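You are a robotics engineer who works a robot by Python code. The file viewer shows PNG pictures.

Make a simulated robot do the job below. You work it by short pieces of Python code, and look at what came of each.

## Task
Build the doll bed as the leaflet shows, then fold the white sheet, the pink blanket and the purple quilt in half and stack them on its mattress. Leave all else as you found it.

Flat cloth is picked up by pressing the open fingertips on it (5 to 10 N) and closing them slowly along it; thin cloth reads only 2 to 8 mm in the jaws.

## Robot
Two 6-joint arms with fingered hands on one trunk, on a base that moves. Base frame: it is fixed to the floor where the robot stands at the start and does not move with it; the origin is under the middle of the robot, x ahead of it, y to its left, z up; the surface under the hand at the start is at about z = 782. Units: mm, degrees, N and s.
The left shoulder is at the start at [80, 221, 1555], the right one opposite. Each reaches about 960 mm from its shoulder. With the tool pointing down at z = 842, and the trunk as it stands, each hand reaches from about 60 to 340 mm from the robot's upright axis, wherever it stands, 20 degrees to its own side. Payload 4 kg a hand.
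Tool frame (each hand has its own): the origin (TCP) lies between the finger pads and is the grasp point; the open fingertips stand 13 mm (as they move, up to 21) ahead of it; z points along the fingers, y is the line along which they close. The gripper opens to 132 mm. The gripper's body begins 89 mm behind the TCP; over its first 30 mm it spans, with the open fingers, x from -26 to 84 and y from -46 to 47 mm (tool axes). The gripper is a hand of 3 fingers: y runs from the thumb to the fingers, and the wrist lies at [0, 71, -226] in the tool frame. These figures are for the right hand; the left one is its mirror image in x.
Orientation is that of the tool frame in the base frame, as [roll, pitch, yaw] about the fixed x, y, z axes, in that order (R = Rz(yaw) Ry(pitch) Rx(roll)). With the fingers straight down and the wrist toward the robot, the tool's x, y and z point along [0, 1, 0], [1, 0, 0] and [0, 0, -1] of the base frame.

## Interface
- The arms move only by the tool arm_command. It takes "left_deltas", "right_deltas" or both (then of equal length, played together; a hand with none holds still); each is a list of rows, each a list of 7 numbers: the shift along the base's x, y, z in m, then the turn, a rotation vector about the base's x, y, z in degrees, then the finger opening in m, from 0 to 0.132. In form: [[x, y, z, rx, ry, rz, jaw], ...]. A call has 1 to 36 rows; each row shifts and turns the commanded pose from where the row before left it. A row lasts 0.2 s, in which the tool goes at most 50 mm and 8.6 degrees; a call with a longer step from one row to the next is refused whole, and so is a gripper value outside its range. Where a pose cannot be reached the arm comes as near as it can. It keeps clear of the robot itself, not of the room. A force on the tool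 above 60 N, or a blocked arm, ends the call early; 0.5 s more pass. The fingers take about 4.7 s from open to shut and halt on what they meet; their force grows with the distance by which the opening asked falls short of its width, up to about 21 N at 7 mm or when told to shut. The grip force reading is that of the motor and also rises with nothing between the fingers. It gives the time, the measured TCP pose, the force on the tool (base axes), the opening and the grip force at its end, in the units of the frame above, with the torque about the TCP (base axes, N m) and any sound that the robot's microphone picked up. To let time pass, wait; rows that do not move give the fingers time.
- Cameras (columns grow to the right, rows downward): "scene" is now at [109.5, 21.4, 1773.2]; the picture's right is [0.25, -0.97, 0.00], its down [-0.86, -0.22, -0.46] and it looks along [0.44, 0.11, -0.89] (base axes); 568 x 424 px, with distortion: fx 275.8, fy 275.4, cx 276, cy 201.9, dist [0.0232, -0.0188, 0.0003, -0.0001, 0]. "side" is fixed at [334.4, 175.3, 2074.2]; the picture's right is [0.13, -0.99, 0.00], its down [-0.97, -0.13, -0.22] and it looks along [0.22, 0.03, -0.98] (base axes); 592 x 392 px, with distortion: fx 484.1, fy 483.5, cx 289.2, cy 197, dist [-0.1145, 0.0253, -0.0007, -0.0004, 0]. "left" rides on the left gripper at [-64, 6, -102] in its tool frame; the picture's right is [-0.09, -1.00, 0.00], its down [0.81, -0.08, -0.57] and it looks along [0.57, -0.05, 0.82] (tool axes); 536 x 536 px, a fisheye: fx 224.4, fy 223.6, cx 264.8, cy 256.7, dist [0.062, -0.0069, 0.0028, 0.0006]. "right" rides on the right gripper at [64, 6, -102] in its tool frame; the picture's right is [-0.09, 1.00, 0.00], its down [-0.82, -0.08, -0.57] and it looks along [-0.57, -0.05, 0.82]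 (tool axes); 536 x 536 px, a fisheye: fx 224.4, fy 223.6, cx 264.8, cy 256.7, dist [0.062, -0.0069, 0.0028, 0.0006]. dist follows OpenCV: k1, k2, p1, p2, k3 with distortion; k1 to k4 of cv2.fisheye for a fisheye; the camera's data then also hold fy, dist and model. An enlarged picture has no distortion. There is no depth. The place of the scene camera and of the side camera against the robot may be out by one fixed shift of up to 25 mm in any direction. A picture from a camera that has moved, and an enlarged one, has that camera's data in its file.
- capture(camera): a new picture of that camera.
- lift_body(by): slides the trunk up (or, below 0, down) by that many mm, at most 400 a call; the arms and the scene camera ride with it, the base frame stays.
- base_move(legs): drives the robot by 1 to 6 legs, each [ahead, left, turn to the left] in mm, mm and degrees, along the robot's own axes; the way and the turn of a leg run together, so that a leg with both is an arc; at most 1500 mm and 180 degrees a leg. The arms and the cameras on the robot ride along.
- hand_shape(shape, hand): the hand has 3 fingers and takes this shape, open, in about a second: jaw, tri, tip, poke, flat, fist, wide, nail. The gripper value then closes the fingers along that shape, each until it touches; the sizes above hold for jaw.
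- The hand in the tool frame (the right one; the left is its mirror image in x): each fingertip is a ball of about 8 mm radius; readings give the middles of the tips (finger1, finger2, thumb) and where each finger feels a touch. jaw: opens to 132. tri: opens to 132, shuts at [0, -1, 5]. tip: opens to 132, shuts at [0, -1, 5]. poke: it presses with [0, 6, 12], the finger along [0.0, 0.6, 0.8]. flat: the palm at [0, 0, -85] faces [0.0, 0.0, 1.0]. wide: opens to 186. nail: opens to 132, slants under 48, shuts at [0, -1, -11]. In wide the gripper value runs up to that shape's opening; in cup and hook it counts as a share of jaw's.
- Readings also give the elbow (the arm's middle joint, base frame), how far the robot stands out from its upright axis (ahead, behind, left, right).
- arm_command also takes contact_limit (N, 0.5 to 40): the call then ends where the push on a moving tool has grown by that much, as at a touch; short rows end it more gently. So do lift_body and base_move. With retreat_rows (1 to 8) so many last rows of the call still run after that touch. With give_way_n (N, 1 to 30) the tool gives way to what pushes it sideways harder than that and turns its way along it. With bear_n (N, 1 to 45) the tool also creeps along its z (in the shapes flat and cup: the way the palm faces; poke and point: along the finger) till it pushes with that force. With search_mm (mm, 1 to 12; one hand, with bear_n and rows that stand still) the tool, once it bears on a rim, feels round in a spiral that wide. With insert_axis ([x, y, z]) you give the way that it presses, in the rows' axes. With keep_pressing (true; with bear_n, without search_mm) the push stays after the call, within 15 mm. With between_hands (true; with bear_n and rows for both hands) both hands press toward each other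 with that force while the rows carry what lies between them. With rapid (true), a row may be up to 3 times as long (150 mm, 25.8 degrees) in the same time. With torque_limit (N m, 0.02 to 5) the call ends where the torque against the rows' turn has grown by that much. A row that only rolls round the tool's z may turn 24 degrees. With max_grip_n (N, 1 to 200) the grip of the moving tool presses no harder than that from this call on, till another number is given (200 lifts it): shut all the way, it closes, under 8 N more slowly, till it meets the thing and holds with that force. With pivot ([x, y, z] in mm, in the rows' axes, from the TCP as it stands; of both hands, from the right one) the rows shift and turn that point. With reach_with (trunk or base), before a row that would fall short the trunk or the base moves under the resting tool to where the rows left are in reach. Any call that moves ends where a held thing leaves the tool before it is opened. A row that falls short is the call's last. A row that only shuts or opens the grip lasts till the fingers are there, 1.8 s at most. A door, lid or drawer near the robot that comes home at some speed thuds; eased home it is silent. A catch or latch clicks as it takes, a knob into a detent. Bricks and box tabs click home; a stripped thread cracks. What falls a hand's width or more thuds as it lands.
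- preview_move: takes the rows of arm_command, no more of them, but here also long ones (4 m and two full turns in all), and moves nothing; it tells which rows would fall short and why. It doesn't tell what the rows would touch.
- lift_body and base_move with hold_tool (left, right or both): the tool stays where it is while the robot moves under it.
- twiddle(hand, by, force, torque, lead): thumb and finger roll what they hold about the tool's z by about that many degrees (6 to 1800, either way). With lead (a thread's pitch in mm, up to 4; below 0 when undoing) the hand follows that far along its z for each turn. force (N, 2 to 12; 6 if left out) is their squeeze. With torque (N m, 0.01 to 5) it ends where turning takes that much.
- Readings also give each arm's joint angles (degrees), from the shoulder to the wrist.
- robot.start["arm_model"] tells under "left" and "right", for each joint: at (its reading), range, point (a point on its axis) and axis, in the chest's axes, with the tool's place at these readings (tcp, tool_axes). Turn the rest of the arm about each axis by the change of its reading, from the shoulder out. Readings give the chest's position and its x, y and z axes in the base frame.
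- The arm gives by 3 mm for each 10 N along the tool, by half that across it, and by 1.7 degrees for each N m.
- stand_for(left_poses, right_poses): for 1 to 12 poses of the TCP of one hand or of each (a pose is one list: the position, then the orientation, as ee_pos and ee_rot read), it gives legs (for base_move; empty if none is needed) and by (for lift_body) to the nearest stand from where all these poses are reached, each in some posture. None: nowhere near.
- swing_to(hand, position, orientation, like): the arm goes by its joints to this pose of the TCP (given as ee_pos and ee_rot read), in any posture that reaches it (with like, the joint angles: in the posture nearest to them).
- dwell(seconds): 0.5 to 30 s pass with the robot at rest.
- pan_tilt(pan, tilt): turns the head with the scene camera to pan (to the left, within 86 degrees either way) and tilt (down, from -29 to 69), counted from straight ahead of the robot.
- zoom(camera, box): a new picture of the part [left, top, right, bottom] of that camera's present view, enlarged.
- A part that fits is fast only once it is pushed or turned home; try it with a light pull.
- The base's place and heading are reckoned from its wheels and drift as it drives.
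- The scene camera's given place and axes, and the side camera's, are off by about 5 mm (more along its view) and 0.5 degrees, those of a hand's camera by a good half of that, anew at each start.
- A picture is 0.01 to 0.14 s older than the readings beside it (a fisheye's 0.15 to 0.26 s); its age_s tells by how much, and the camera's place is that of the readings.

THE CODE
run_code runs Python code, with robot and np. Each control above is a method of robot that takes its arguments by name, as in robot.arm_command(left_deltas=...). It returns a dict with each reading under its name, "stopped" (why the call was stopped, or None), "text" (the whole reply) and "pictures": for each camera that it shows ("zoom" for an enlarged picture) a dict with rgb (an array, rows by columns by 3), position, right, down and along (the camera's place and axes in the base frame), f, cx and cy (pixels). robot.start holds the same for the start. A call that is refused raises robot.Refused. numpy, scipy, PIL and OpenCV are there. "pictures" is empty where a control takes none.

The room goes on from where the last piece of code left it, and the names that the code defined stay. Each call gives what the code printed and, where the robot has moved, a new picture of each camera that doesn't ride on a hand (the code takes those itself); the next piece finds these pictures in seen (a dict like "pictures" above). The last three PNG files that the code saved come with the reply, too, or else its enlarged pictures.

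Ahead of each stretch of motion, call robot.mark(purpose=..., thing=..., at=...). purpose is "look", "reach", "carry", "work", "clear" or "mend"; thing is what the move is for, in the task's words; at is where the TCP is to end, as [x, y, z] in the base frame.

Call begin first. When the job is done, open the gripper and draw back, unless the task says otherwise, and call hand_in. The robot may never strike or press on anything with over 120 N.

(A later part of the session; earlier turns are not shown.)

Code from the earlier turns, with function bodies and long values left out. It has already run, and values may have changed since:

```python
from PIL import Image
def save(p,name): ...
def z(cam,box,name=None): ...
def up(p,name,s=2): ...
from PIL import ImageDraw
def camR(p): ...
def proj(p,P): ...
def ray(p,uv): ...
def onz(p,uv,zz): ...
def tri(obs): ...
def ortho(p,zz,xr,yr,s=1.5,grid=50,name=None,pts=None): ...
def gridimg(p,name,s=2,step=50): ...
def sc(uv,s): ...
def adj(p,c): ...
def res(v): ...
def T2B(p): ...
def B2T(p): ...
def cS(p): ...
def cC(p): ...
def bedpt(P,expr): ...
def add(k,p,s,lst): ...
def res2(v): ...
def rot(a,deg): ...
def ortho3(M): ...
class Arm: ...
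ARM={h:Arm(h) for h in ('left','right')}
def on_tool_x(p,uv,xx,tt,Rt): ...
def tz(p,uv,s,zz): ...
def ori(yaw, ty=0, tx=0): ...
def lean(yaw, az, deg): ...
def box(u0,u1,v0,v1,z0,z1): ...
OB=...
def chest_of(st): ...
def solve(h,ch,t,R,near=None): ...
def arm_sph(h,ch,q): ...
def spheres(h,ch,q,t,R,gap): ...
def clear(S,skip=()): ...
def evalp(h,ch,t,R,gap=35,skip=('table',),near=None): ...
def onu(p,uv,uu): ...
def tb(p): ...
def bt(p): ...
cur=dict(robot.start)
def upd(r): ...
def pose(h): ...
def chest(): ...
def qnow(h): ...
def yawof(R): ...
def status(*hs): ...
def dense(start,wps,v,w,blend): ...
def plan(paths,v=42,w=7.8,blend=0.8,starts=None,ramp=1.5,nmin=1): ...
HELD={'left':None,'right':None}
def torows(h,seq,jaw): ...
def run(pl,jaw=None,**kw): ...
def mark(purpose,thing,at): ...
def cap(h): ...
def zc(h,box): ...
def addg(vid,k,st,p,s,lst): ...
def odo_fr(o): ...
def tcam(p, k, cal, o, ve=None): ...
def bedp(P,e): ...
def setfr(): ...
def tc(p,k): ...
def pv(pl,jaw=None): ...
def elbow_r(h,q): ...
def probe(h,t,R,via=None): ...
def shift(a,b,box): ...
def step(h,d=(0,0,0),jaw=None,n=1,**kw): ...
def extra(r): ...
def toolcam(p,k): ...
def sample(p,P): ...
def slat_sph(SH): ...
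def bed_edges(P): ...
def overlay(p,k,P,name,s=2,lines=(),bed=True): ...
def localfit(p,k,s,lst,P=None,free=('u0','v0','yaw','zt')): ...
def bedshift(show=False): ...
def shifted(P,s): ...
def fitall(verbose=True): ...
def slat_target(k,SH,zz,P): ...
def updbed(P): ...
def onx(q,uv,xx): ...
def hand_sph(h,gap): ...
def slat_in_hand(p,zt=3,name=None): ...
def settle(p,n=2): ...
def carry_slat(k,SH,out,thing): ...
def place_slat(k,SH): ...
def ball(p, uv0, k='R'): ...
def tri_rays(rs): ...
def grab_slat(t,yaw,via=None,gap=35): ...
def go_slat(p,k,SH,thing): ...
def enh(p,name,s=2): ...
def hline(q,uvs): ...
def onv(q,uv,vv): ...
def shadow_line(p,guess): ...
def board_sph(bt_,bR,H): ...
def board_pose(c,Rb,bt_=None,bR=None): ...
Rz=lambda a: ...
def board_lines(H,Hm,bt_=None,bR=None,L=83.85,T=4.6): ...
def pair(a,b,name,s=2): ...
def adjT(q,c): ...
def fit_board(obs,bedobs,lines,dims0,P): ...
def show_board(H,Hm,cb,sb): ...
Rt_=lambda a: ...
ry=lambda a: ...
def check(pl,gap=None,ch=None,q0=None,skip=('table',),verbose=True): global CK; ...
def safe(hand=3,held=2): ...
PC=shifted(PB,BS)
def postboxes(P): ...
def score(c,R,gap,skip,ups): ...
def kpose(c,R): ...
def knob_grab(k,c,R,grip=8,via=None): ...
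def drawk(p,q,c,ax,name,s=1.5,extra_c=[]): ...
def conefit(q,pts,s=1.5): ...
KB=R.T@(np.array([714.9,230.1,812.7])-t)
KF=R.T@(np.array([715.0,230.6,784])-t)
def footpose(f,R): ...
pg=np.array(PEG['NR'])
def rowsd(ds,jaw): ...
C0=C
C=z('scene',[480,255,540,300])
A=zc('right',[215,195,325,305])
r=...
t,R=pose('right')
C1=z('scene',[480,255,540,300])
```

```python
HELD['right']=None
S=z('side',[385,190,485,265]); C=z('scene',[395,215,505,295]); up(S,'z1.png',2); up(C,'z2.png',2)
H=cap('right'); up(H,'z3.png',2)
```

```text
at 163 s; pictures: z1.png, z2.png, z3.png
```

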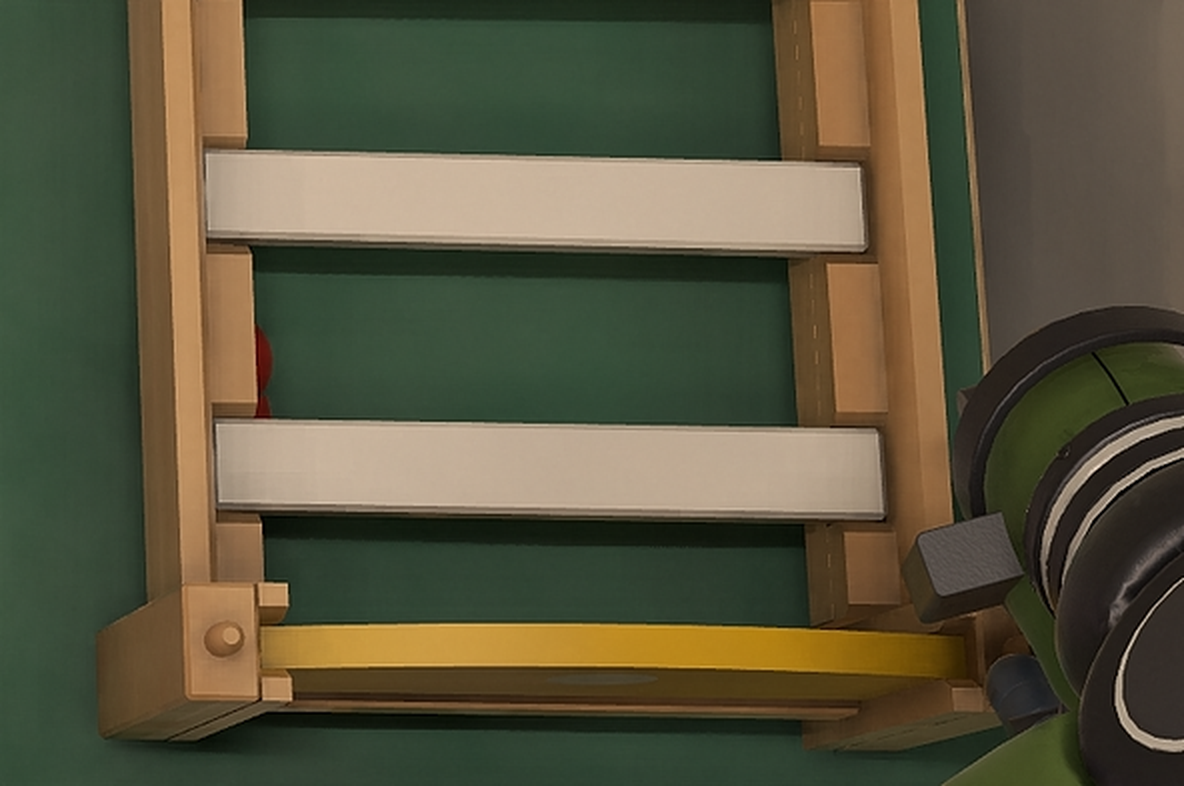

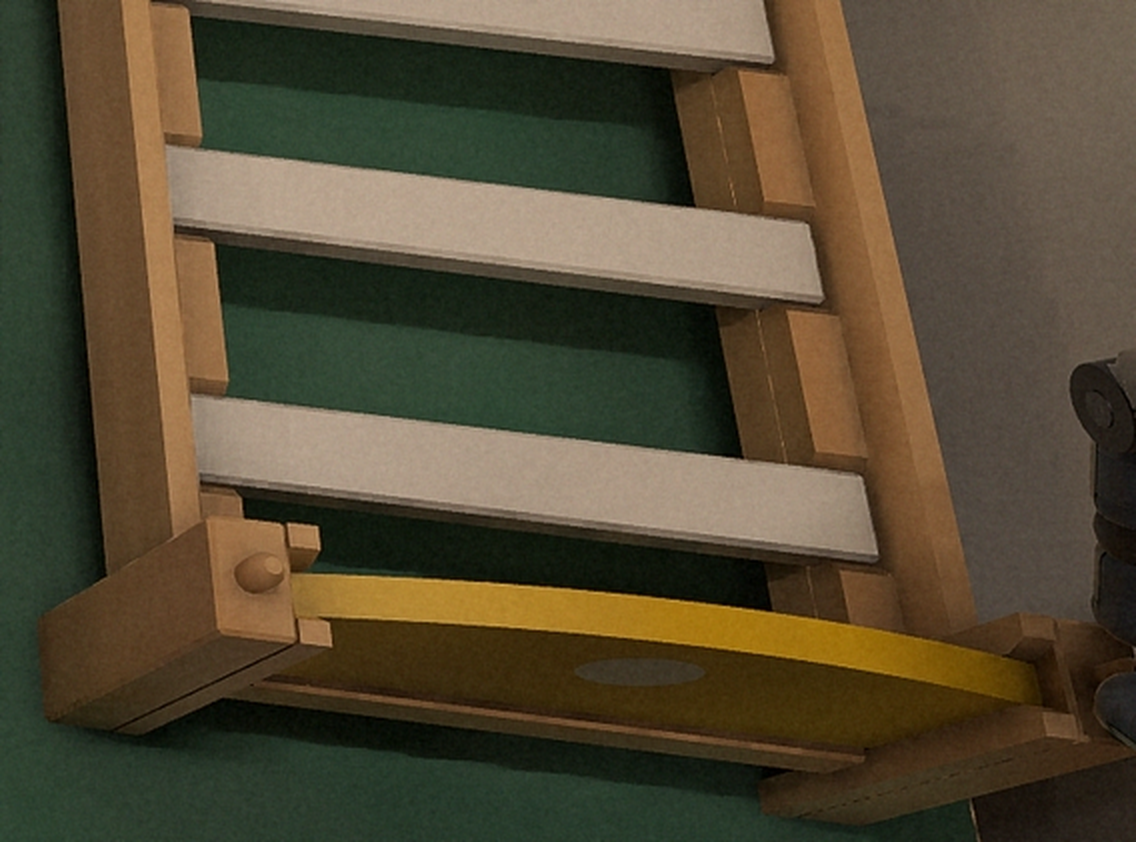

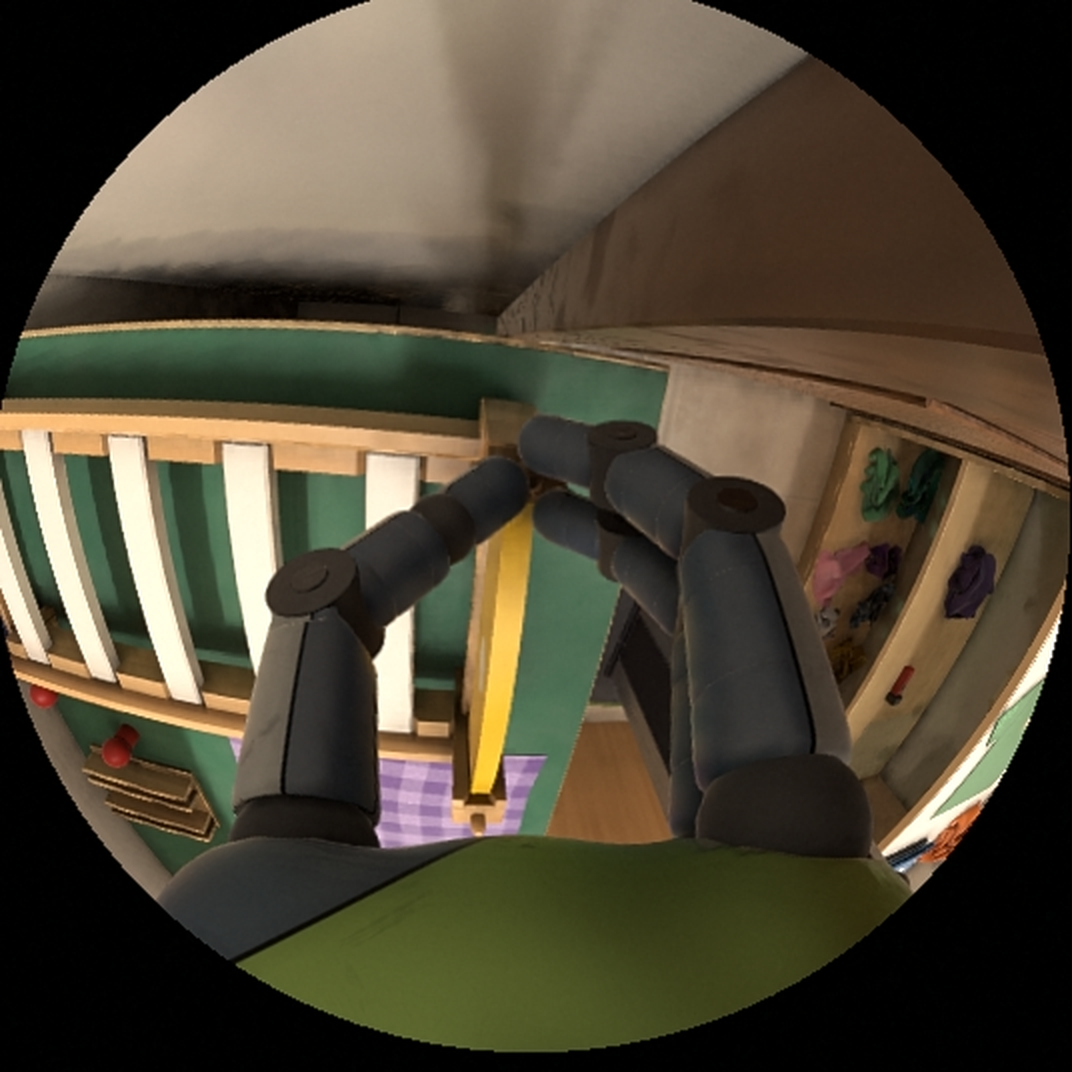

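```python
S=z('side',[385,205,435,245]); up(S,'z1.png',2)
q=tc(S,'S')
im=ortho(q,797.7,(500,640),(-230,-90),s=6,grid=10); a=np.array(im.convert('RGB')); Image.fromarray((255*(a/255.)**.6).astype('uint8')).save('z2.png')
Lp=cap('left'); up(Lp,'z3.png',2)
print(cur['t'],q['position'],{k:OB[k] for k in ('railL','crossN','slats','pNL')})
```

```text
162.2 [ 347.42976937  118.64528161 2073.14431396] {'railL': array([[ 495.94269982, -160.82488194,  809.        ],
       [ 841.94269982, -152.52488194,  851.5       ]]), 'crossN': array([[ 472.94269982, -327.82488194,  808.        ],
       [ 490.94269982, -169.82488194,  827.        ]]), 'slats': array([[ 518., -334.,  828.],
       [ 818., -163.,  839.]]), 'pNL': array([[ 467.78792251, -170.4225529 ,  784.        ],
       [ 496.18792251, -145.0225529 ,  888.76318461]])}
at 163 s; pictures: z1.png, z2.png, z3.png
```

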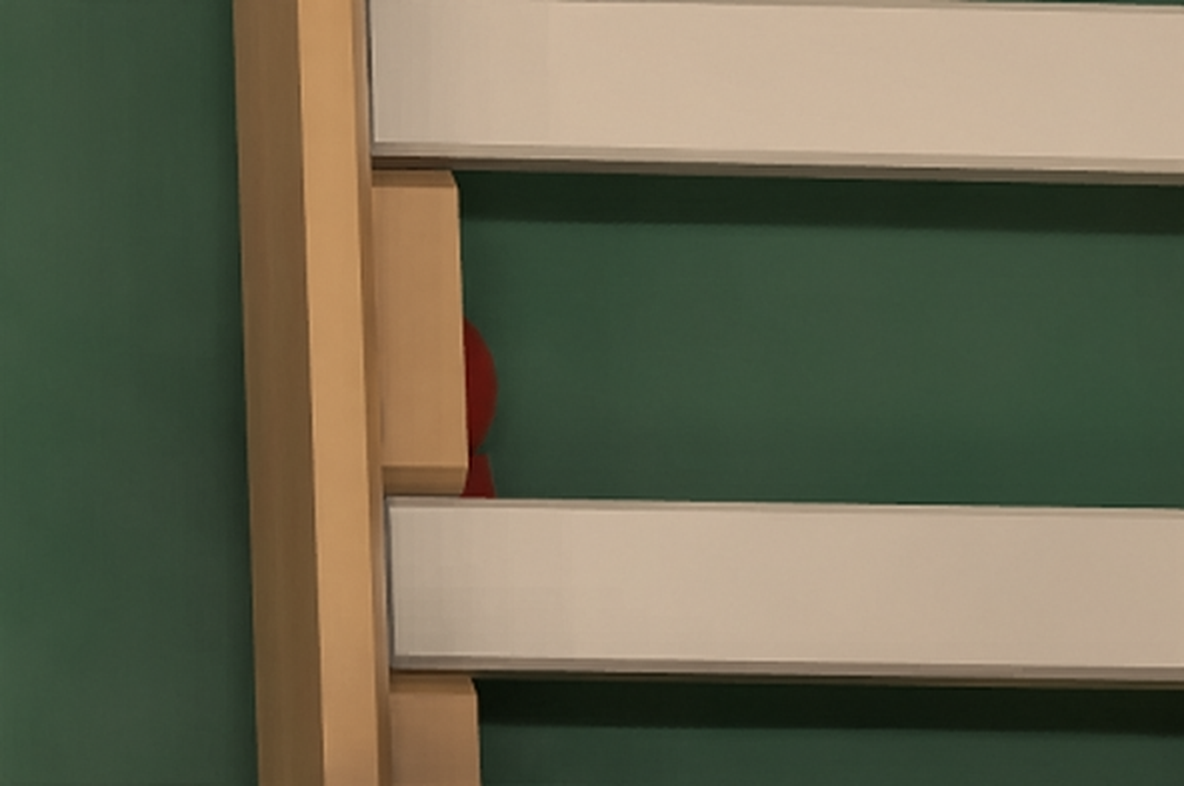

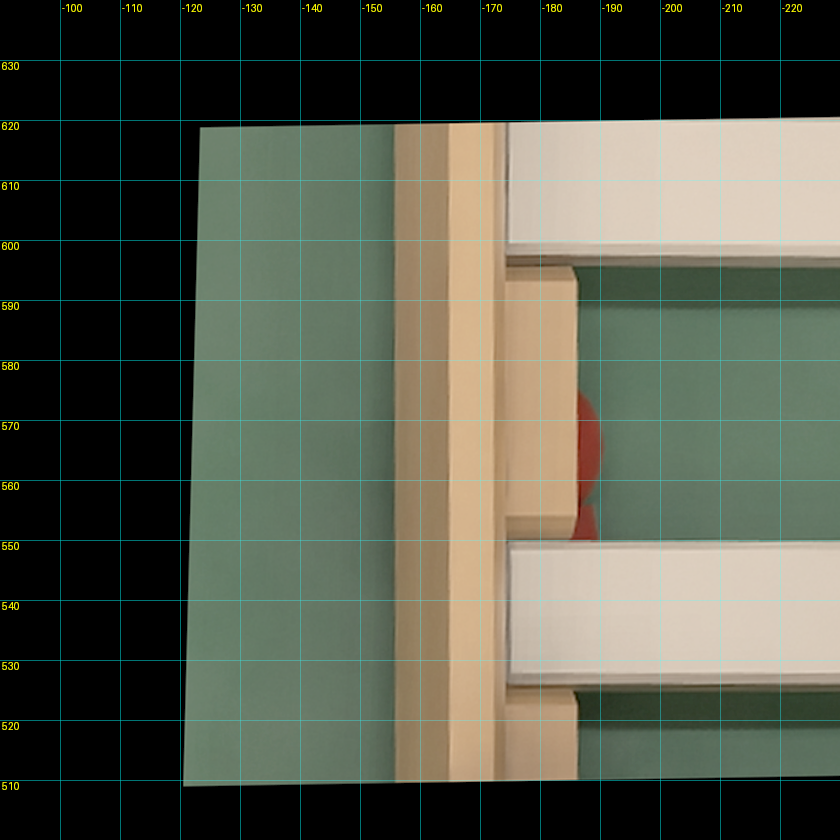

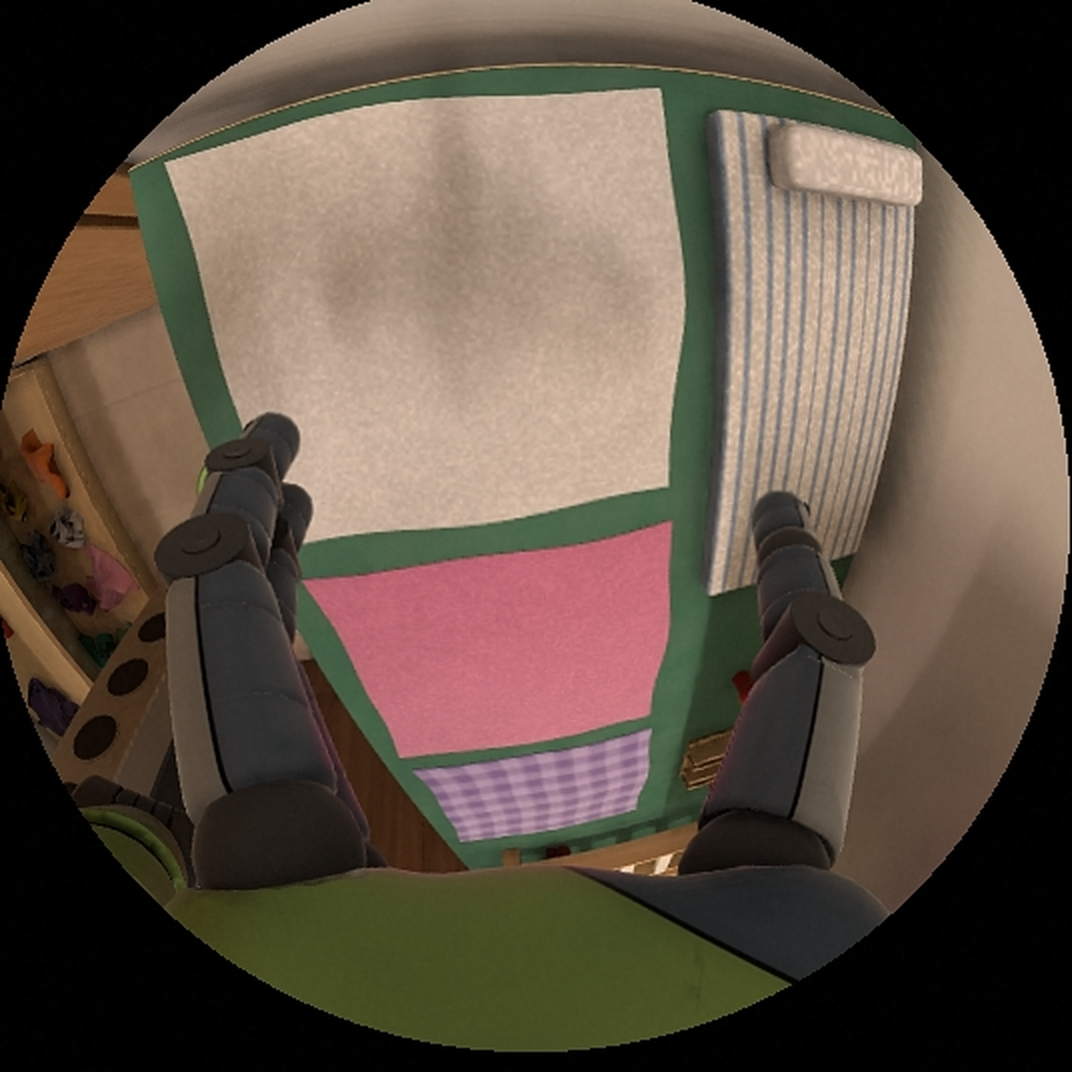

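```python
Lz=zc('left',[245,400,315,450]); im=Image.fromarray((255*(Lz['rgb']/255.)**.6).astype('uint8')).resize((1072,int(1072*Lz['rgb'].shape[0]/Lz['rgb'].shape[1])),Image.BICUBIC); im.save('z1.png'); print(Lz['rgb'].shape)
q=tc(S,'S')
# rail's outer face: bottom edge
for uv in [(243,400),(310,400)]:
    d=ray(q,sc(uv,2)); X=q['position']+d*(-152.9-q['position'][1])/d[1]; print(uv,X.round(1))
S2=z('side',[385,190,485,265]); q2=tc(S2,'S')
for uv in [(793,350),(817,350),(833,350)]:
    d=ray(q2,sc(uv,2)); X=q2['position']+d*(-248.9-72.7-q2['position'][1])/d[1]; print(uv,X.round(1))
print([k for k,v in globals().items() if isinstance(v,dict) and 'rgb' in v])
```

```text
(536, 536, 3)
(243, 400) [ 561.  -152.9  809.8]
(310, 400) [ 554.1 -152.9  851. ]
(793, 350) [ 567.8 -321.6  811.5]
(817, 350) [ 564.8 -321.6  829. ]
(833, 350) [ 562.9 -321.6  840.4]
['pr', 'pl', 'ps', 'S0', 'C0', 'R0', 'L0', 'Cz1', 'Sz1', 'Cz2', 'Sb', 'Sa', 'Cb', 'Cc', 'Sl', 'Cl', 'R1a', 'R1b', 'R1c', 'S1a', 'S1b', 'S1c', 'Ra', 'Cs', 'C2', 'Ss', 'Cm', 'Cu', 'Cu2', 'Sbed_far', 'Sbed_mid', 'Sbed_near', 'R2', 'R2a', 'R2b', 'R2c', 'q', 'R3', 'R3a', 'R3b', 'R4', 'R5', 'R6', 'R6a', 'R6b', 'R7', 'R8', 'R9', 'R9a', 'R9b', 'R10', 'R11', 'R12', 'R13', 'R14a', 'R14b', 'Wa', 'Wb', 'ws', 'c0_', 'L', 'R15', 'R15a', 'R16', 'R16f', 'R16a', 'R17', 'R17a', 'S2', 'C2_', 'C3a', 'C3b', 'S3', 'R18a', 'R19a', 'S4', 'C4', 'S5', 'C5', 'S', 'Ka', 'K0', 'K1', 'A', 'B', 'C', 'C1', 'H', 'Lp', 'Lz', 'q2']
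at 163 s; pictures: z1.png
```

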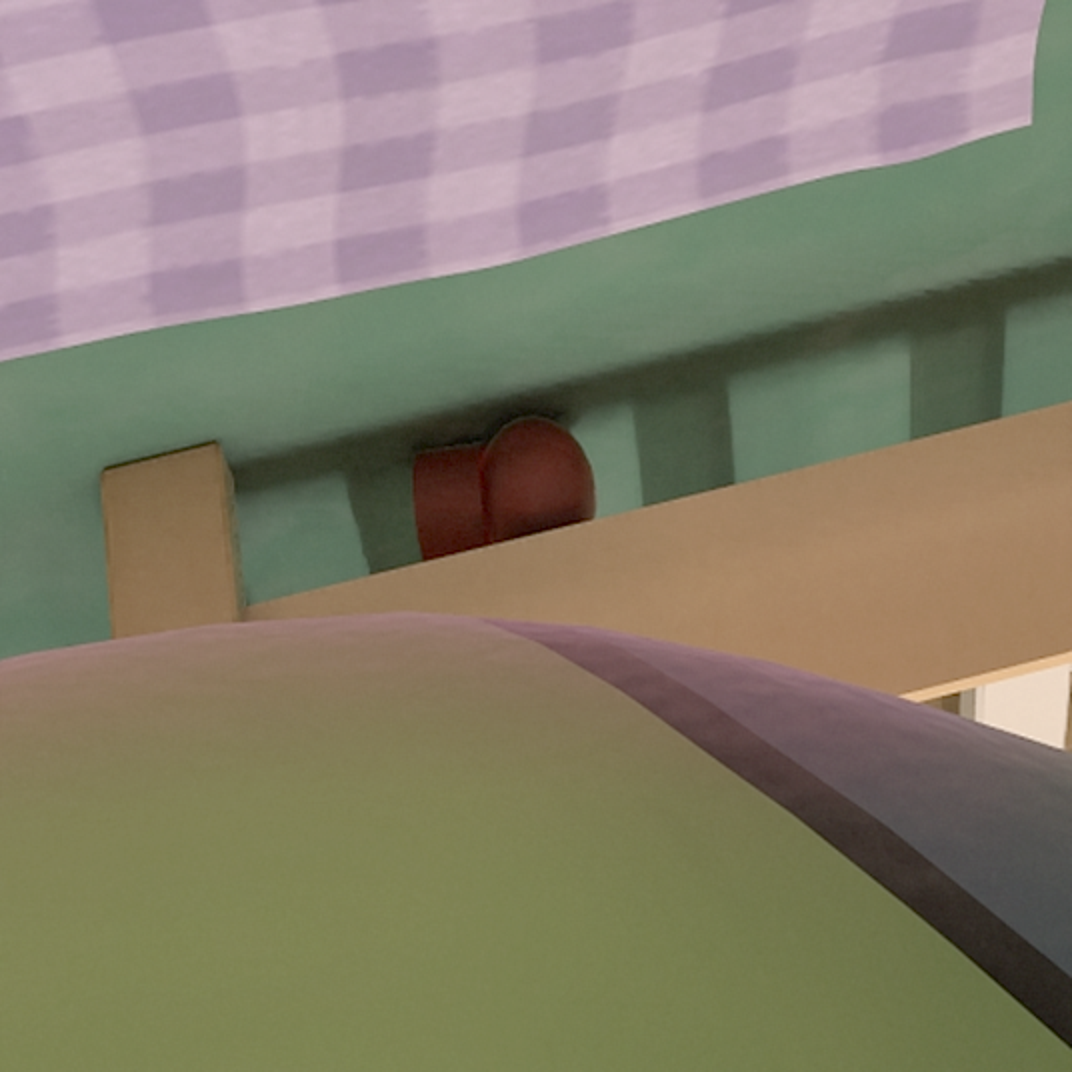

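```python
q=tc(Lz,'L'); print(q['position'])
def onv(q,uv,v): d=ray(q,uv); return q['position']+d*(v-q['position'][1])/d[1]
for n,uv,v in [('postbot',(105,467),-145.0),('postbot',(217,442),-145),('railbot',(247,606),-153.3),('railbot',(640,508),-153.2),('railbot',(1070,404),-153),('railtop',(902,697),-153),('railtop',(1070,654),-153)]:
    print(n,onv(q,sc(uv,2),v).round(1))
n,a=conefit(q,[(484,475),(492,442),(512,421),(535,416),(560,423),(582,447),(594,480),(595,510)],2)
X=q['position']+n*(-176.4-q['position'][1])/n[1]; print('ball',X.round(1),np.linalg.norm(X-q['position'])*np.sin(a))
for uv in [(416,457),(413,490),(424,558),(480,446)]: print(onv(q,sc(uv,2),-177).round(1))
qa=tc(A,'R'); A_=A
overlay(A,'R',PC,'z1.png',s=1)
```

```text
[ 570.29446081  629.0622659  1039.7       ]
postbot [ 466.  -145.   786.9]
postbot [ 492.  -145.   787.5]
railbot [ 494.1 -153.3  814.3]
railbot [ 583.8 -153.2  814.6]
railbot [ 683.7 -153.   815.5]
railtop [ 630.2 -153.   855.1]
railtop [ 667.3 -153.   855.2]
ball [ 562.  -176.4  800.4] 13.121023335845216
[ 535.  -177.   788.8]
[ 533.1 -177.   794.6]
[ 533.3 -177.   807. ]
[ 550.2 -177.   789.8]
at 163 s; pictures: z1.png
```

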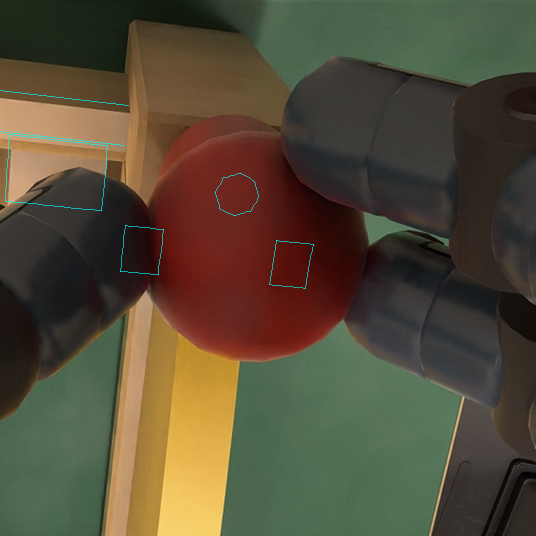

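```python
print(cur['right_fingertips'],cur['right_finger_gap'])
Hz=zc('right',[100,190,300,440]); up(Hz,'z1.png',2)
Cz=z('scene',[480,215,568,300]); up(Cz,'z2.png',2)
```

```text
[[12.2, 7.0, 4.4], [-12.0, 8.8, 2.1], [0.0, -9.7, 1.7]] 9.3
at 163 s; pictures: z1.png, z2.png
```

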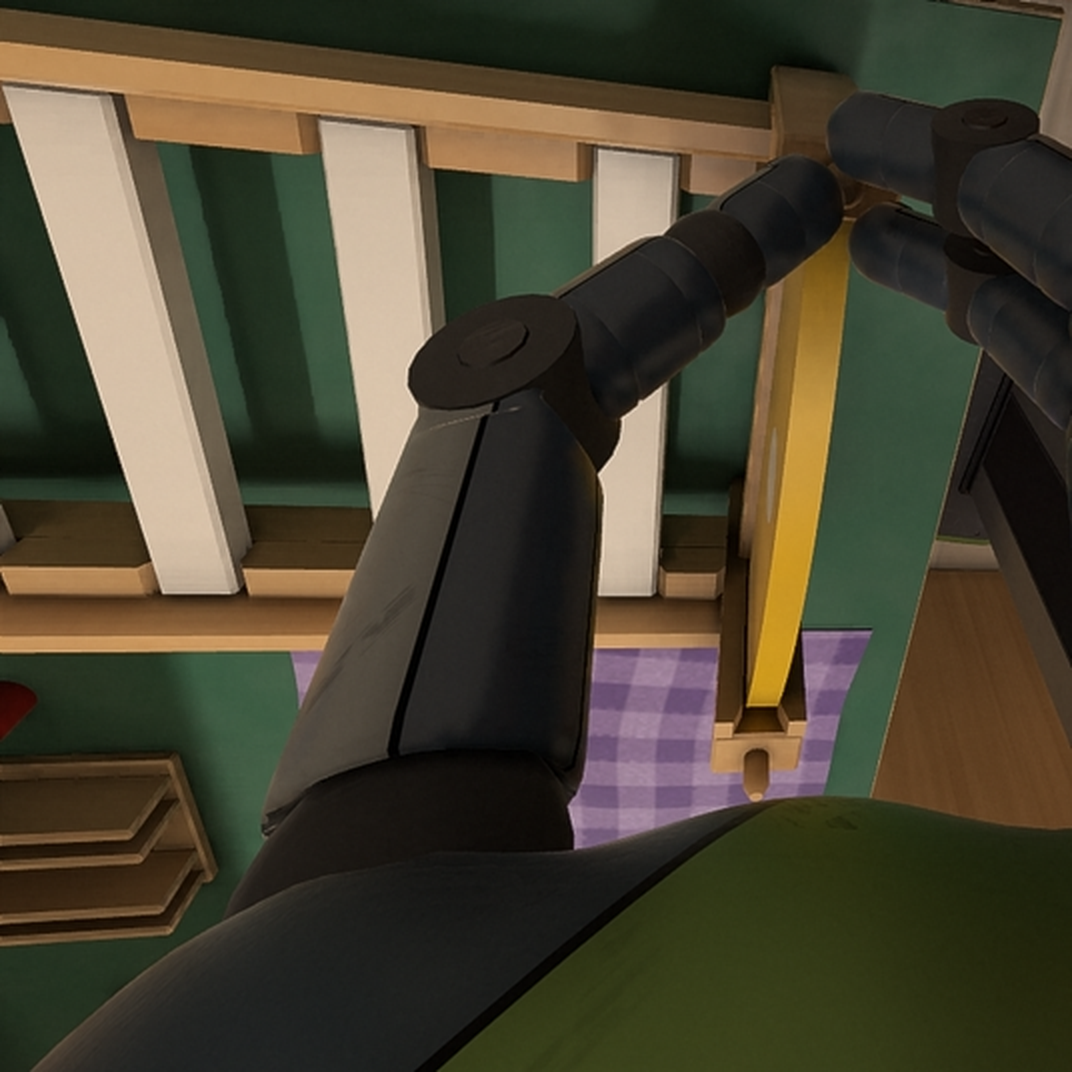

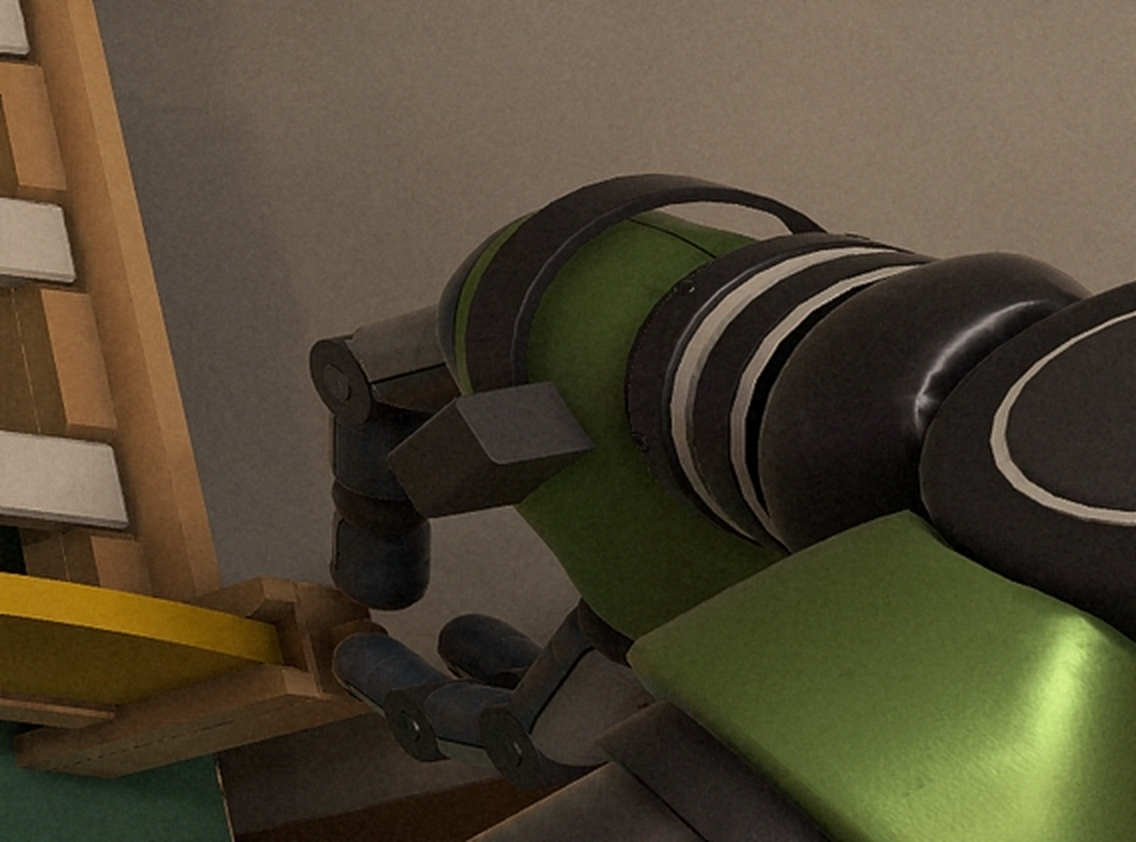

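```python
u0,v0=PC['u0'],PC['v0']
def bx(u,v,z_): return np.array([[u[0],v[0],z_[0]],[u[1],v[1],z_[1]]],float)
OBsave=dict(OB)
OB.pop('slats',None)
for i in range(5): OB['sl%d'%i]=bx((u0+(i-2)*68.3-11.5,u0+(i-2)*68.3+11.5),(v0-87,v0+87),(828.7,839.3))
OB['ledgeL']=bx((496,842),(-176.4,-160),(811.3,840)); OB['ledgeR']=bx((496,842),(-338,-321.4),(811.3,840))
OB['railL'][0,2]=811.3
print({k:OB[k].round(0).tolist() for k in ('table','foot','head','railR','rwall','rdoor')})
ch=chest()
def thumbtip(gap): return np.array([0,-(gap/2+8.5),4.6])
res=[]
for yaw in (60,75,90,105,120):
  for tx in (-45,-35,-25,25,35,45):
    for ty in (-15,0,15):
        R=ori(yaw,ty,tx); 
        if R[1,2]<0.2: continue
        t=np.array([564,-170,793.5])-R@thumbtip(20); q=solve('right',ch,t,R)
        if q is None: print(yaw,tx,ty,'no'); continue
        a,Hs=spheres('right',ch,q,t,R,20); print(yaw,tx,ty,q.round(0),round(ARM['right'].margin(q)),clear(a),clear(Hs))
```

```text
{'table': [[390.0, -385.0, 740.0], [914.0, 750.0, 782.0]], 'foot': [[477.0, -334.0, 828.0], [488.0, -164.0, 899.0]], 'head': [[850.0, -333.0, 828.0], [861.0, -164.0, 929.0]], 'railR': [[496.0, -345.0, 809.0], [842.0, -337.0, 852.0]], 'rwall': [[-900.0, -900.0, 0.0], [2000.0, -428.0, 3000.0]], 'rdoor': [[-900.0, -900.0, 0.0], [470.0, -397.0, 3000.0]]}
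60 -45 -15 [ 29. -14. 118.   6. -90. -95.] 12 (65.6, 'foot11') (-21.3, 'foot10')
60 -45 0 [  28.   -4.  111.    5. -107.  -93.] 8 (58.2, 'foot11') (-20.1, 'foot6')
60 -45 15 [  27.    4.  100.    4. -119.  -91.] -4 (42.8, 'foot9') (-15.6, 'sl028')
60 -35 -15 [ 20. -14. 120.  -6. -92. -88.] 12 (70.4, 'foot11') (-16.8, 'pNL6')
60 -35 0 [  21.   -4.  113.   -5. -109.  -89.] 6 (64.7, 'foot10') (-21.8, 'foot6')
60 -35 15 [  21.    5.  101.   -5. -121.  -91.] -6 (46.0, 'foot8') (-14.0, 'railL19')
60 -25 -15 [ 12. -13. 121. -18. -96. -80.] 12 (74.1, 'foot11') (-19.5, 'pNL6')
60 -25 0 [  14.   -3.  113.  -16. -111.  -86.] 4 (67.1, 'foot9') (-14.5, 'sl027')
60 -25 15 [  15.    6.  101.  -15. -123.  -91.] -8 (43.5, 'foot8') (-12.9, 'railL20')
75 -45 -15 [  30.   -9.  114.   10.  -93. -111.] 16 (57.5, 'foot11') (-16.0, 'sl028')
75 -45 0 [  27.   -1.  106.    5. -107. -107.] 8 (53.8, 'foot10') (-22.6, 'foot6')
75 -45 15 [  24.    8.   95.    1. -119. -105.] -4 (37.7, 'foot8') (-14.0, 'railL19')
75 -35 -15 [  23.  -11.  118.   -1.  -91. -105.] 14 (67.4, 'foot11') (-12.2, 'foot7')
75 -35 0 [  21.   -2.  110.   -5. -107. -104.] 8 (61.1, 'foot9') (-18.2, 'foot6')
75 -35 15 [  19.    7.   98.   -9. -119. -105.] -4 (39.8, 'foot8') (-13.4, 'railL20')
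75 -25 -15 [ 15. -13. 120. -13. -91. -97.] 13 (71.9, 'foot11') (-21.3, 'pNL6')
75 -25 0 [  14.   -3.  112.  -16. -107. -101.] 8 (65.3, 'foot9') (-12.6, 'foot6')
75 -25 15 [  13.    7.  100.  -19. -119. -104.] -4 (43.2, 'foot8') (-3.0, 'railL20')
90 -45 -15 [  30.   -5.  109.   13.  -96. -125.] 19 (52.1, 'foot11') (-18.9, 'foot6')
90 -45 0 [  25.    3.  102.    4. -108. -121.] 7 (47.5, 'foot9') (-9.5, 'foot6')
90 -45 15 [  21.   10.   92.   -3. -118. -118.] -3 (31.6, 'foot7') (-10.7, 'railL20')
90 -35 -15 [  25.   -8.  115.    3.  -92. -120.] 17 (64.3, 'foot11') (-16.6, 'foot6')
90 -35 0 [  20.    0.  108.   -5. -106. -118.] 9 (56.0, 'foot9') (-9.5, 'foot6')
90 -35 15 [  16.    9.   97.  -12. -117. -118.] -2 (37.3, 'foot8') (-5.4, 'railL20')
90 -25 -15 [  18.  -11.  119.   -8.  -88. -114.] 14 (70.5, 'foot11') (-15.1, 'foot6')
90 -25 0 [  14.   -2.  111.  -15. -104. -115.] 11 (63.6, 'foot9') (-9.0, 'foot6')
90 -25 15 [  11.    7.  100.  -21. -115. -117.] 0 (43.7, 'pNL7') (3.0, 'sl127')
105 -45 -15 [  29.   -0.  105.   15.  -99. -139.] 16 (48.8, 'foot10') (-14.0, 'railL13')
105 -45 0 [  23.    6.   99.    4. -108. -134.] 7 (42.7, 'foot8') (-10.8, 'railL13')
105 -45 15 [  18.   12.   89.   -6. -116. -131.] -1 (24.0, 'foot7') (-14.0, 'sl128')
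105 -35 -15 [  25.   -5.  112.    7.  -93. -135.] 21 (62.0, 'foot10') (-19.9, 'foot6')
105 -35 0 [  19.    2.  106.   -4. -105. -132.] 10 (53.0, 'foot9') (-7.4, 'railL14')
105 -35 15 [  13.    9.   95.  -14. -114. -131.] 1 (34.8, 'pNL7') (-8.2, 'sl128')
105 -25 -15 [  20.   -9.  117.   -2.  -87. -130.] 16 (69.3, 'foot11') (-24.4, 'foot6')
105 -25 0 [  14.   -1.  111.  -13. -100. -129.] 15 (62.4, 'foot9') (-0.8, 'foot6')
105 -25 15 [   8.    6.  100.  -22. -111. -129.] 4 (46.2, 'pNL7') (-8.8, 'sl127')
120 -45 -15 [  27.    4.  100.   16. -101. -151.] 14 (43.2, 'foot9') (-13.1, 'ledgeL13')
120 -45 0 [  20.    8.   96.    3. -108. -146.] 7 (36.4, 'foot8') (-17.2, 'sl128')
120 -45 15 [  14.   14.   88.   -9. -114. -143.] 1 (22.2, 'foot7') (-16.0, 'sl128')
120 -35 -15 [  25.   -1.  108.   11.  -95. -149.] 20 (57.8, 'foot10') (-14.0, 'railL13')
120 -35 0 [  17.    4.  104.   -3. -104. -145.] 11 (49.4, 'foot8') (-8.8, 'railL13')
120 -35 15 [  10.   10.   95.  -16. -111. -143.] 4 (35.0, 'pNL7') (-8.2, 'sl128')
120 -25 -15 [  22.   -7.  115.    4.  -88. -146.] 19 (68.0, 'foot10') (-12.9, 'railL14')
120 -25 0 [  13.   -1.  110.  -10.  -98. -142.] 17 (61.6, 'foot9') (-10.9, 'sl127')
120 -25 15 [   6.    5.  102.  -22. -106. -141.] 9 (51.2, 'pNL7') (-13.2, 'sl127')
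at 163 s; pictures: none, as the robot has not moved
```

```python
OB['table'][1,2]=784.3
def hand_fine(h,gap):
    S=hand_sph(h,gap); out=[S]
    for k0 in (11,17,23):
        for i in range(5):
            a,b=S[k0+i],S[k0+i+1]; out.append(((a+b)/2)[None])
    return np.vstack(out)
def clr(S,skip=()):
    best=(1e9,None)
    for n,b in OB.items():
        if n in skip: continue
        d=np.maximum(b[0]-S[:,:3],S[:,:3]-b[1]); dist=np.linalg.norm(np.maximum(d,0),axis=1)+np.minimum(d.max(1),0)-S[:,3]
        i=dist.argmin()
        if dist[i]<best[0]: best=(float(dist[i]),n+str(i))
    return best
def tpose(x):
    u,v,zz,yaw,ty,tx,gap=x; R=ori(yaw,ty,tx); return np.array([u,v,zz])-R@thumbtip(gap),R
def tclr(x):
    t,R=tpose(x); S=hand_fine('right',x[6]); S[:,:3]=S[:,:3]@R.T+t; return clr(S)
from scipy.optimize import differential_evolution
for v in (-172,-166,-160,-155):
    f=lambda y:-tclr([y[0],v,y[1],*y[2:]])[0]
    r=differential_evolution(f,[(552,574),(793,800),(75,115),(-5,12),(-55,-20),(4,50)],seed=0,maxiter=40,popsize=12,polish=False)
    x=[r.x[0],v,*r.x[1:]]; t,R=tpose(x); q=solve('right',ch,t,R); print(np.round(x,1),tclr(x),None if q is None else (q.round(0),round(ARM['right'].margin(q))))
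```

```text
[ 555.1 -172.   796.8   96.1    9.4  -55.    46.7] (4.952202344334978, 'table23') (array([  25.,   10.,   92.,    7., -119., -125.]), -4)
[ 554.8 -166.   796.4   97.     8.8  -55.    41.5] (4.493386377495209, 'ledgeL24') (array([  25.,   10.,   92.,    7., -118., -125.]), -3)
[ 553.8 -160.   795.8   94.7   10.8  -54.8   37. ] (3.8710659964216774, 'ledgeL41') (array([  24.,    9.,   92.,    6., -119., -122.]), -4)
[ 565.5 -155.   795.2   87.1   10.4  -55.    35. ] (3.327881344248558, 'ledgeL25') (array([  25.,    8.,   93.,    9., -118., -115.]), -3)
at 163 s; pictures: none, as the robot has not moved
```

```python
def hand_fine2(gap):
    S=hand_fine('right',gap); C_=[[x,y,zz,3] for x in (-23,23) for y in (-43,44) for zz in (-92,-105,-119)]
    return np.vstack([S,C_])
def tclr(x):
    t,R=tpose(x); S=hand_fine2(x[6]); S[:,:3]=S[:,:3]@R.T+t; return clr(S)
ch0=chest()
for dz in (0,-80,80):
  for tx in (-45,-55):
    chx=(ch0[0]+[0,0,dz],ch0[1])
    for yaw,ty in ((90,9),(100,6),(80,12)):
        t,R=tpose([564,-155,794.5,yaw,ty,tx,60]); q=solve('right',chx,t,R); print(dz,tx,yaw,ty,None if q is None else (q.round(0),round(ARM['right'].margin(q))))
for v in (-164,-158,-152):
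    def f(y):
        x=[y[0],v,y[1],*y[2:]]; return -tclr(x)[0]
    r=differential_evolution(f,[(554,570),(793,800),(80,100),(0,12),(-58,-30),(20,85)],seed=0,maxiter=40,popsize=12,polish=False)
    x=[r.x[0],v,*r.x[1:]]; t,R=tpose(x); q=solve('right',ch,t,R); print(np.round(x,1),tclr(x),None if q is None else (q.round(0),round(ARM['right'].margin(q))))
```

```text
0 -45 90 9 (array([  19.,    6.,  101.,    1., -117., -115.]), -2)
0 -45 100 6 (array([  18.,    6.,  101.,    1., -115., -124.]), 0)
0 -45 80 12 (array([  20.,    6.,  100.,    1., -119., -106.]), -4)
0 -55 90 9 (array([  24.,    8.,   95.,    9., -118., -116.]), -3)
0 -55 100 6 (array([  23.,    9.,   94.,    9., -117., -126.]), -2)
0 -55 80 12 (array([  25.,    7.,   96.,   11., -119., -107.]), -4)
-80 -45 90 9 (array([  19.,   10.,  110.,    1., -130., -115.]), -15)
-80 -45 100 6 (array([  18.,   10.,  110.,    1., -128., -124.]), -13)
-80 -45 80 12 (array([  20.,   10.,  110.,    2., -132., -105.]), -17)
-80 -55 90 9 (array([  24.,   11.,  105.,   11., -131., -113.]), -16)
-80 -55 100 6 (array([  23.,   12.,  104.,   10., -130., -123.]), -15)
-80 -55 80 12 (array([  25.,   10.,  106.,   13., -132., -104.]), -17)
80 -45 90 9 (array([  19.,    5.,   88.,    1., -104., -115.]), 11)
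80 -45 100 6 (array([  18.,    5.,   89.,    1., -102., -125.]), 13)
80 -45 80 12 (array([  20.,    5.,   88.,    1., -106., -106.]), 9)
80 -55 90 9 (array([  24.,    8.,   82.,    9., -105., -118.]), 10)
80 -55 100 6 (array([  23.,    9.,   81.,    8., -104., -128.]), 11)
80 -55 80 12 (array([  25.,    7.,   83.,   10., -106., -109.]), 9)
[ 569.6 -164.   795.2   90.7    3.9  -54.7   60.1] (3.3526613900971824, 'table23') (array([  26.,    7.,   97.,   11., -115., -119.]), 0)
[ 568.2 -158.   794.3   93.4    2.2  -57.4   67.9] (2.461826021531806, 'table23') (array([  26.,    7.,   96.,   14., -115., -121.]), 0)
[ 567.2 -152.   793.1   80.2   11.2  -55.    48.2] (1.227171078756836, 'ledgeL42') (array([  25.,    7.,   95.,   11., -118., -107.]), -3)
at 163 s; pictures: none, as the robot has not moved
```

```python
def stroke(y,verbose=False):
    ue,zz,yaw,ty,tx,g0,g1=y; out=[]
    for u,v,z_,g in ((559,-206,850,g0),(559,-206,820,g0),(559,-206,zz+1,g0),((559+ue)/2,-182,zz,(g0+g1)/2),(ue,-159,zz,g1)):
        out.append(tclr([u,v,z_,yaw,ty,tx,g]))
    if verbose: print(out)
    return -min(o[0] for o in out)
r=differential_evolution(stroke,[(555,561),(793.5,797),(88,104),(2,12),(-58,-40),(50,90),(35,85)],seed=0,maxiter=30,popsize=10,polish=False); print(r.x.round(1)); stroke(r.x,True); YS=r.x
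r=differential_evolution(lambda y:stroke([*y,y[-1]]),[(555,561),(793.5,797),(88,104),(2,12),(-60,-40),(50,90)],seed=0,maxiter=30,popsize=10,polish=False); print(r.x.round(1)); stroke([*r.x,r.x[-1]],True); YS2=r.x
```

```text
[558.  794.4  99.8   3.9 -57.9  78.7  71.2]
[(10.832851192181579, 'sl023'), (7.5241904538181785, 'sl127'), (3.531689986758238, 'table23'), (2.5316899867583516, 'table23'), (2.5053051382831626, 'ledgeL25')]
[559.6 794.5 100.3   2.5 -59.6  75.4]
[(10.828115640286516, 'sl023'), (7.176439045496057, 'sl127'), (2.883859673094946, 'foot6'), (2.674705430108247, 'table23'), (2.674705430108247, 'table23')]
at 163 s; pictures: none, as the robot has not moved
```

```python
PU=lambda u,v,zz:tpose([u,v,zz,100,3.8,-58.5,75])
t,R=pose('right'); chx=(ch0[0]+[0,0,80],ch0[1]); st={'right':(t+[0,0,80],R)}
hov=PU(559,-206,868)
wps=[([520,-270,1000],ori(-125,8,-5)),([545,-235,990],ori(-70,0,0)),([560,-210,980],ori(-15,0,-5)),([565,-195,970],ori(40,0,-20)),(hov[0]+[0,0,45],ori(85,3,-45)),hov]
wps=[(np.array(a,float),b) for a,b in wps]
p=settle(plan({'right':wps},starts=st,w=8.2)); q0=solve('right',chx,*st['right'],qnow('right'))
check(p,gap=75,ch=chx,q0={'right':q0}); print(safe())
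```

```text
right 38 rows; joint margin (-44, 16, 4) arm (36.3, 'rwall13', 35) hand (22.6, 'rdoor6', 0) held (999,) dq 15 q end [  30.   13.   88.   11. -117. -133.]
False
at 163 s; pictures: none, as the robot has not moved
```

```python
def fkp(h,ch,q):
    c,Rc=ch; P,A,t,R=ARM[h].fk(q); return Rc@t+c,Rc@R
def jwps(h,ch,qa,pb,n=8,qb=None,pa=None):
    qb=solve(h,ch,*pb,qa) if qb is None else qb
    return [fkp(h,ch,qa+(qb-qa)*s) for s in np.linspace(0,1,n+1)[1:-1]]+[pb]
DZ=120; chx=(ch0[0]+[0,0,DZ],ch0[1]); st={'right':(t+[0,0,DZ],R)}; q0=solve('right',chx,*st['right'],qnow('right'))
h2=PU(559,-206,915); print(q0.round(0),solve('right',chx,*h2,q0).round(0))
wps=jwps('right',chx,q0,h2)+[hov]; print([w[0].round(0) for w in wps])
p=settle(plan({'right':wps},starts=st,w=8.2)); check(p,gap=75,ch=chx,q0={'right':q0}); print(safe())
for x in (PU(559,-206,795),PU(559,-158,795)): print(evalp('right',chx,*x,75))
```

```text
[  43.   -2.  129.   24. -101.  122.] [  30.   13.   89.   11. -118. -132.]
[array([ 512., -383., 1022.]), array([ 558., -399., 1018.]), array([ 609., -387., 1011.]), array([ 648., -348.,  999.]), array([ 663., -293.,  984.]), array([ 649., -238.,  971.]), array([ 609., -199.,  961.]), array([ 558., -186.,  957.]), array([ 558., -186.,  910.])]
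right 37 rows; joint margin (-2, 30, 4) arm (15.7, 'rdoor13', 12) hand (-18.3, 'rwall11', 8) held (999,) dq 8 q end [  30.   12.   82.   10. -110. -134.]
False
(array([  30.09934875,   14.32406146,   66.94369729,    9.80262022,
        -97.39112733, -136.38632722]), 17.608872669776872, (36.9, 'rwall13'), (4.3, 'sl128'))
(array([  25.03406281,    9.61049951,   73.27213834,   11.2120755 ,
        -98.06392608, -131.11131188]), 16.936073916831745, (84.1, 'rwall13'), (1.4, 'ledgeL25'))
at 163 s; pictures: none, as the robot has not moved
```

```python
DZ=130; chx=(ch0[0]+[0,0,DZ],ch0[1]); st={'right':(t+[0,0,DZ],R)}; q0=solve('right',chx,*st['right'],qnow('right'))
h2=PU(559,-206,895); w0=jwps('right',chx,q0,h2)
offs=[(15,55,-15),(10,95,-30),(0,110,-35),(-5,100,-35),(-10,80,-30),(-5,50,-20),(0,20,-10),(0,0,0)]
wps=[(a+o,b) for (a,b),o in zip(w0,offs)]+[hov]; print([w[0].round(0) for w in wps])
p=settle(plan({'right':wps},starts=st,w=8.3),1); check(p,gap=75,ch=chx,q0={'right':q0}); print(safe())
```

```text
[array([ 528., -329., 1014.]), array([ 570., -306.,  991.]), array([ 611., -280.,  975.]), array([ 646., -251.,  959.]), array([ 656., -216.,  946.]), array([ 646., -190.,  939.]), array([ 611., -180.,  935.]), array([ 558., -186.,  937.]), array([ 558., -186.,  910.])]
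right 35 rows; joint margin (3, 30, 4) arm (36.5, 'rwall13', 31) hand (21.5, 'rdoor11', 1) held (999,) dq 9 q end [  30.   13.   80.   10. -109. -134.]
True
at 163 s; pictures: none, as the robot has not moved
```

```python
mark('mend','red knob under the bed',hov[0])
r=upd(robot.lift_body(by=DZ)); status('right'); print(chest()[0])
p=settle(plan({'right':wps},w=8.3),1); check(p,gap=75); print(safe())
if safe() and pv(p,{'right':75}):
    n=len(p['right']); run(p,jaw={'right':75}); status('right'); print(cur['right_fingertips'])
    H=cap('right'); overlay(H,'R',PC,'z1.png')
    Hz=zc('right',[20,150,300,430]); 
    def drawS(p,k,S,name,s=2):
        q=tc(p,k); im=Image.fromarray(np.clip(255*(p['rgb']/255.)**0.7,0,255).astype('uint8')).resize((p['rgb'].shape[1]*s,p['rgb'].shape[0]*s),Image.BICUBIC); d=ImageDraw.Draw(im); a=np.linspace(0,2*np.pi,24)
        for c in S:
            v=c[:3]-q['position']; L=np.linalg.norm(v)
            if L<c[3]+5 or v@q['along']<10: continue
            v/=L; f1=np.cross(v,[0.1,0.2,1.]); f1/=np.linalg.norm(f1); f2=np.cross(v,f1)
            uv=(proj(q,c[:3]+c[3]*L/np.sqrt(L*L-c[3]**2)*(np.outer(np.cos(a),f1)+np.outer(np.sin(a),f2)))+.5)*s-.5; d.line([tuple(x) for x in uv],fill=(255,255,0))
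        im.save(name)
    t,R=pose('right'); Sx=hand_sph('right',75)[23:29]; Sx[:,:3]=Sx[:,:3]@R.T+t; drawS(Hz,'R',Sx,'z2.png')
```

```text
t 164.9 stopped None
right [ 484.6 -344.1 1038.4] yaw -166.5 zax [-0.081 -0.235 -0.969] F [ 0.7  0.  -0.4] gap 4.7 grip 0.0 q [  44.   -2.  129.   25. -102.  121.]
[ 178.29174627  170.22742438 1467.        ]
right 35 rows; joint margin (3, 30, 4) arm (36.5, 'rwall13', 31) hand (21.2, 'rdoor11', 1) held (999,) dq 9 q end [  30.   13.   80.   10. -109. -134.]
  arm to arm (270, 10, 5, 4)
True
["right joints allow a turn about the tool's z of: [10.0, -40.0]", 'stops so far: 1']
t 172.2 stopped None
right [ 557.4 -186.2  910.1] yaw 93.5 zax [-0.177  0.836 -0.52 ] F [-0.3 -0.1 -0.7] gap 74.4 grip 0.0 q [  31.   12.   81.   10. -109. -135.]
[[12.5, 45.2, 5.5], [-12.1, 45.0, 4.7], [-0.3, -45.5, 4.0]]
at 172 s; pictures: scene, side, z1.png, z2.png
```

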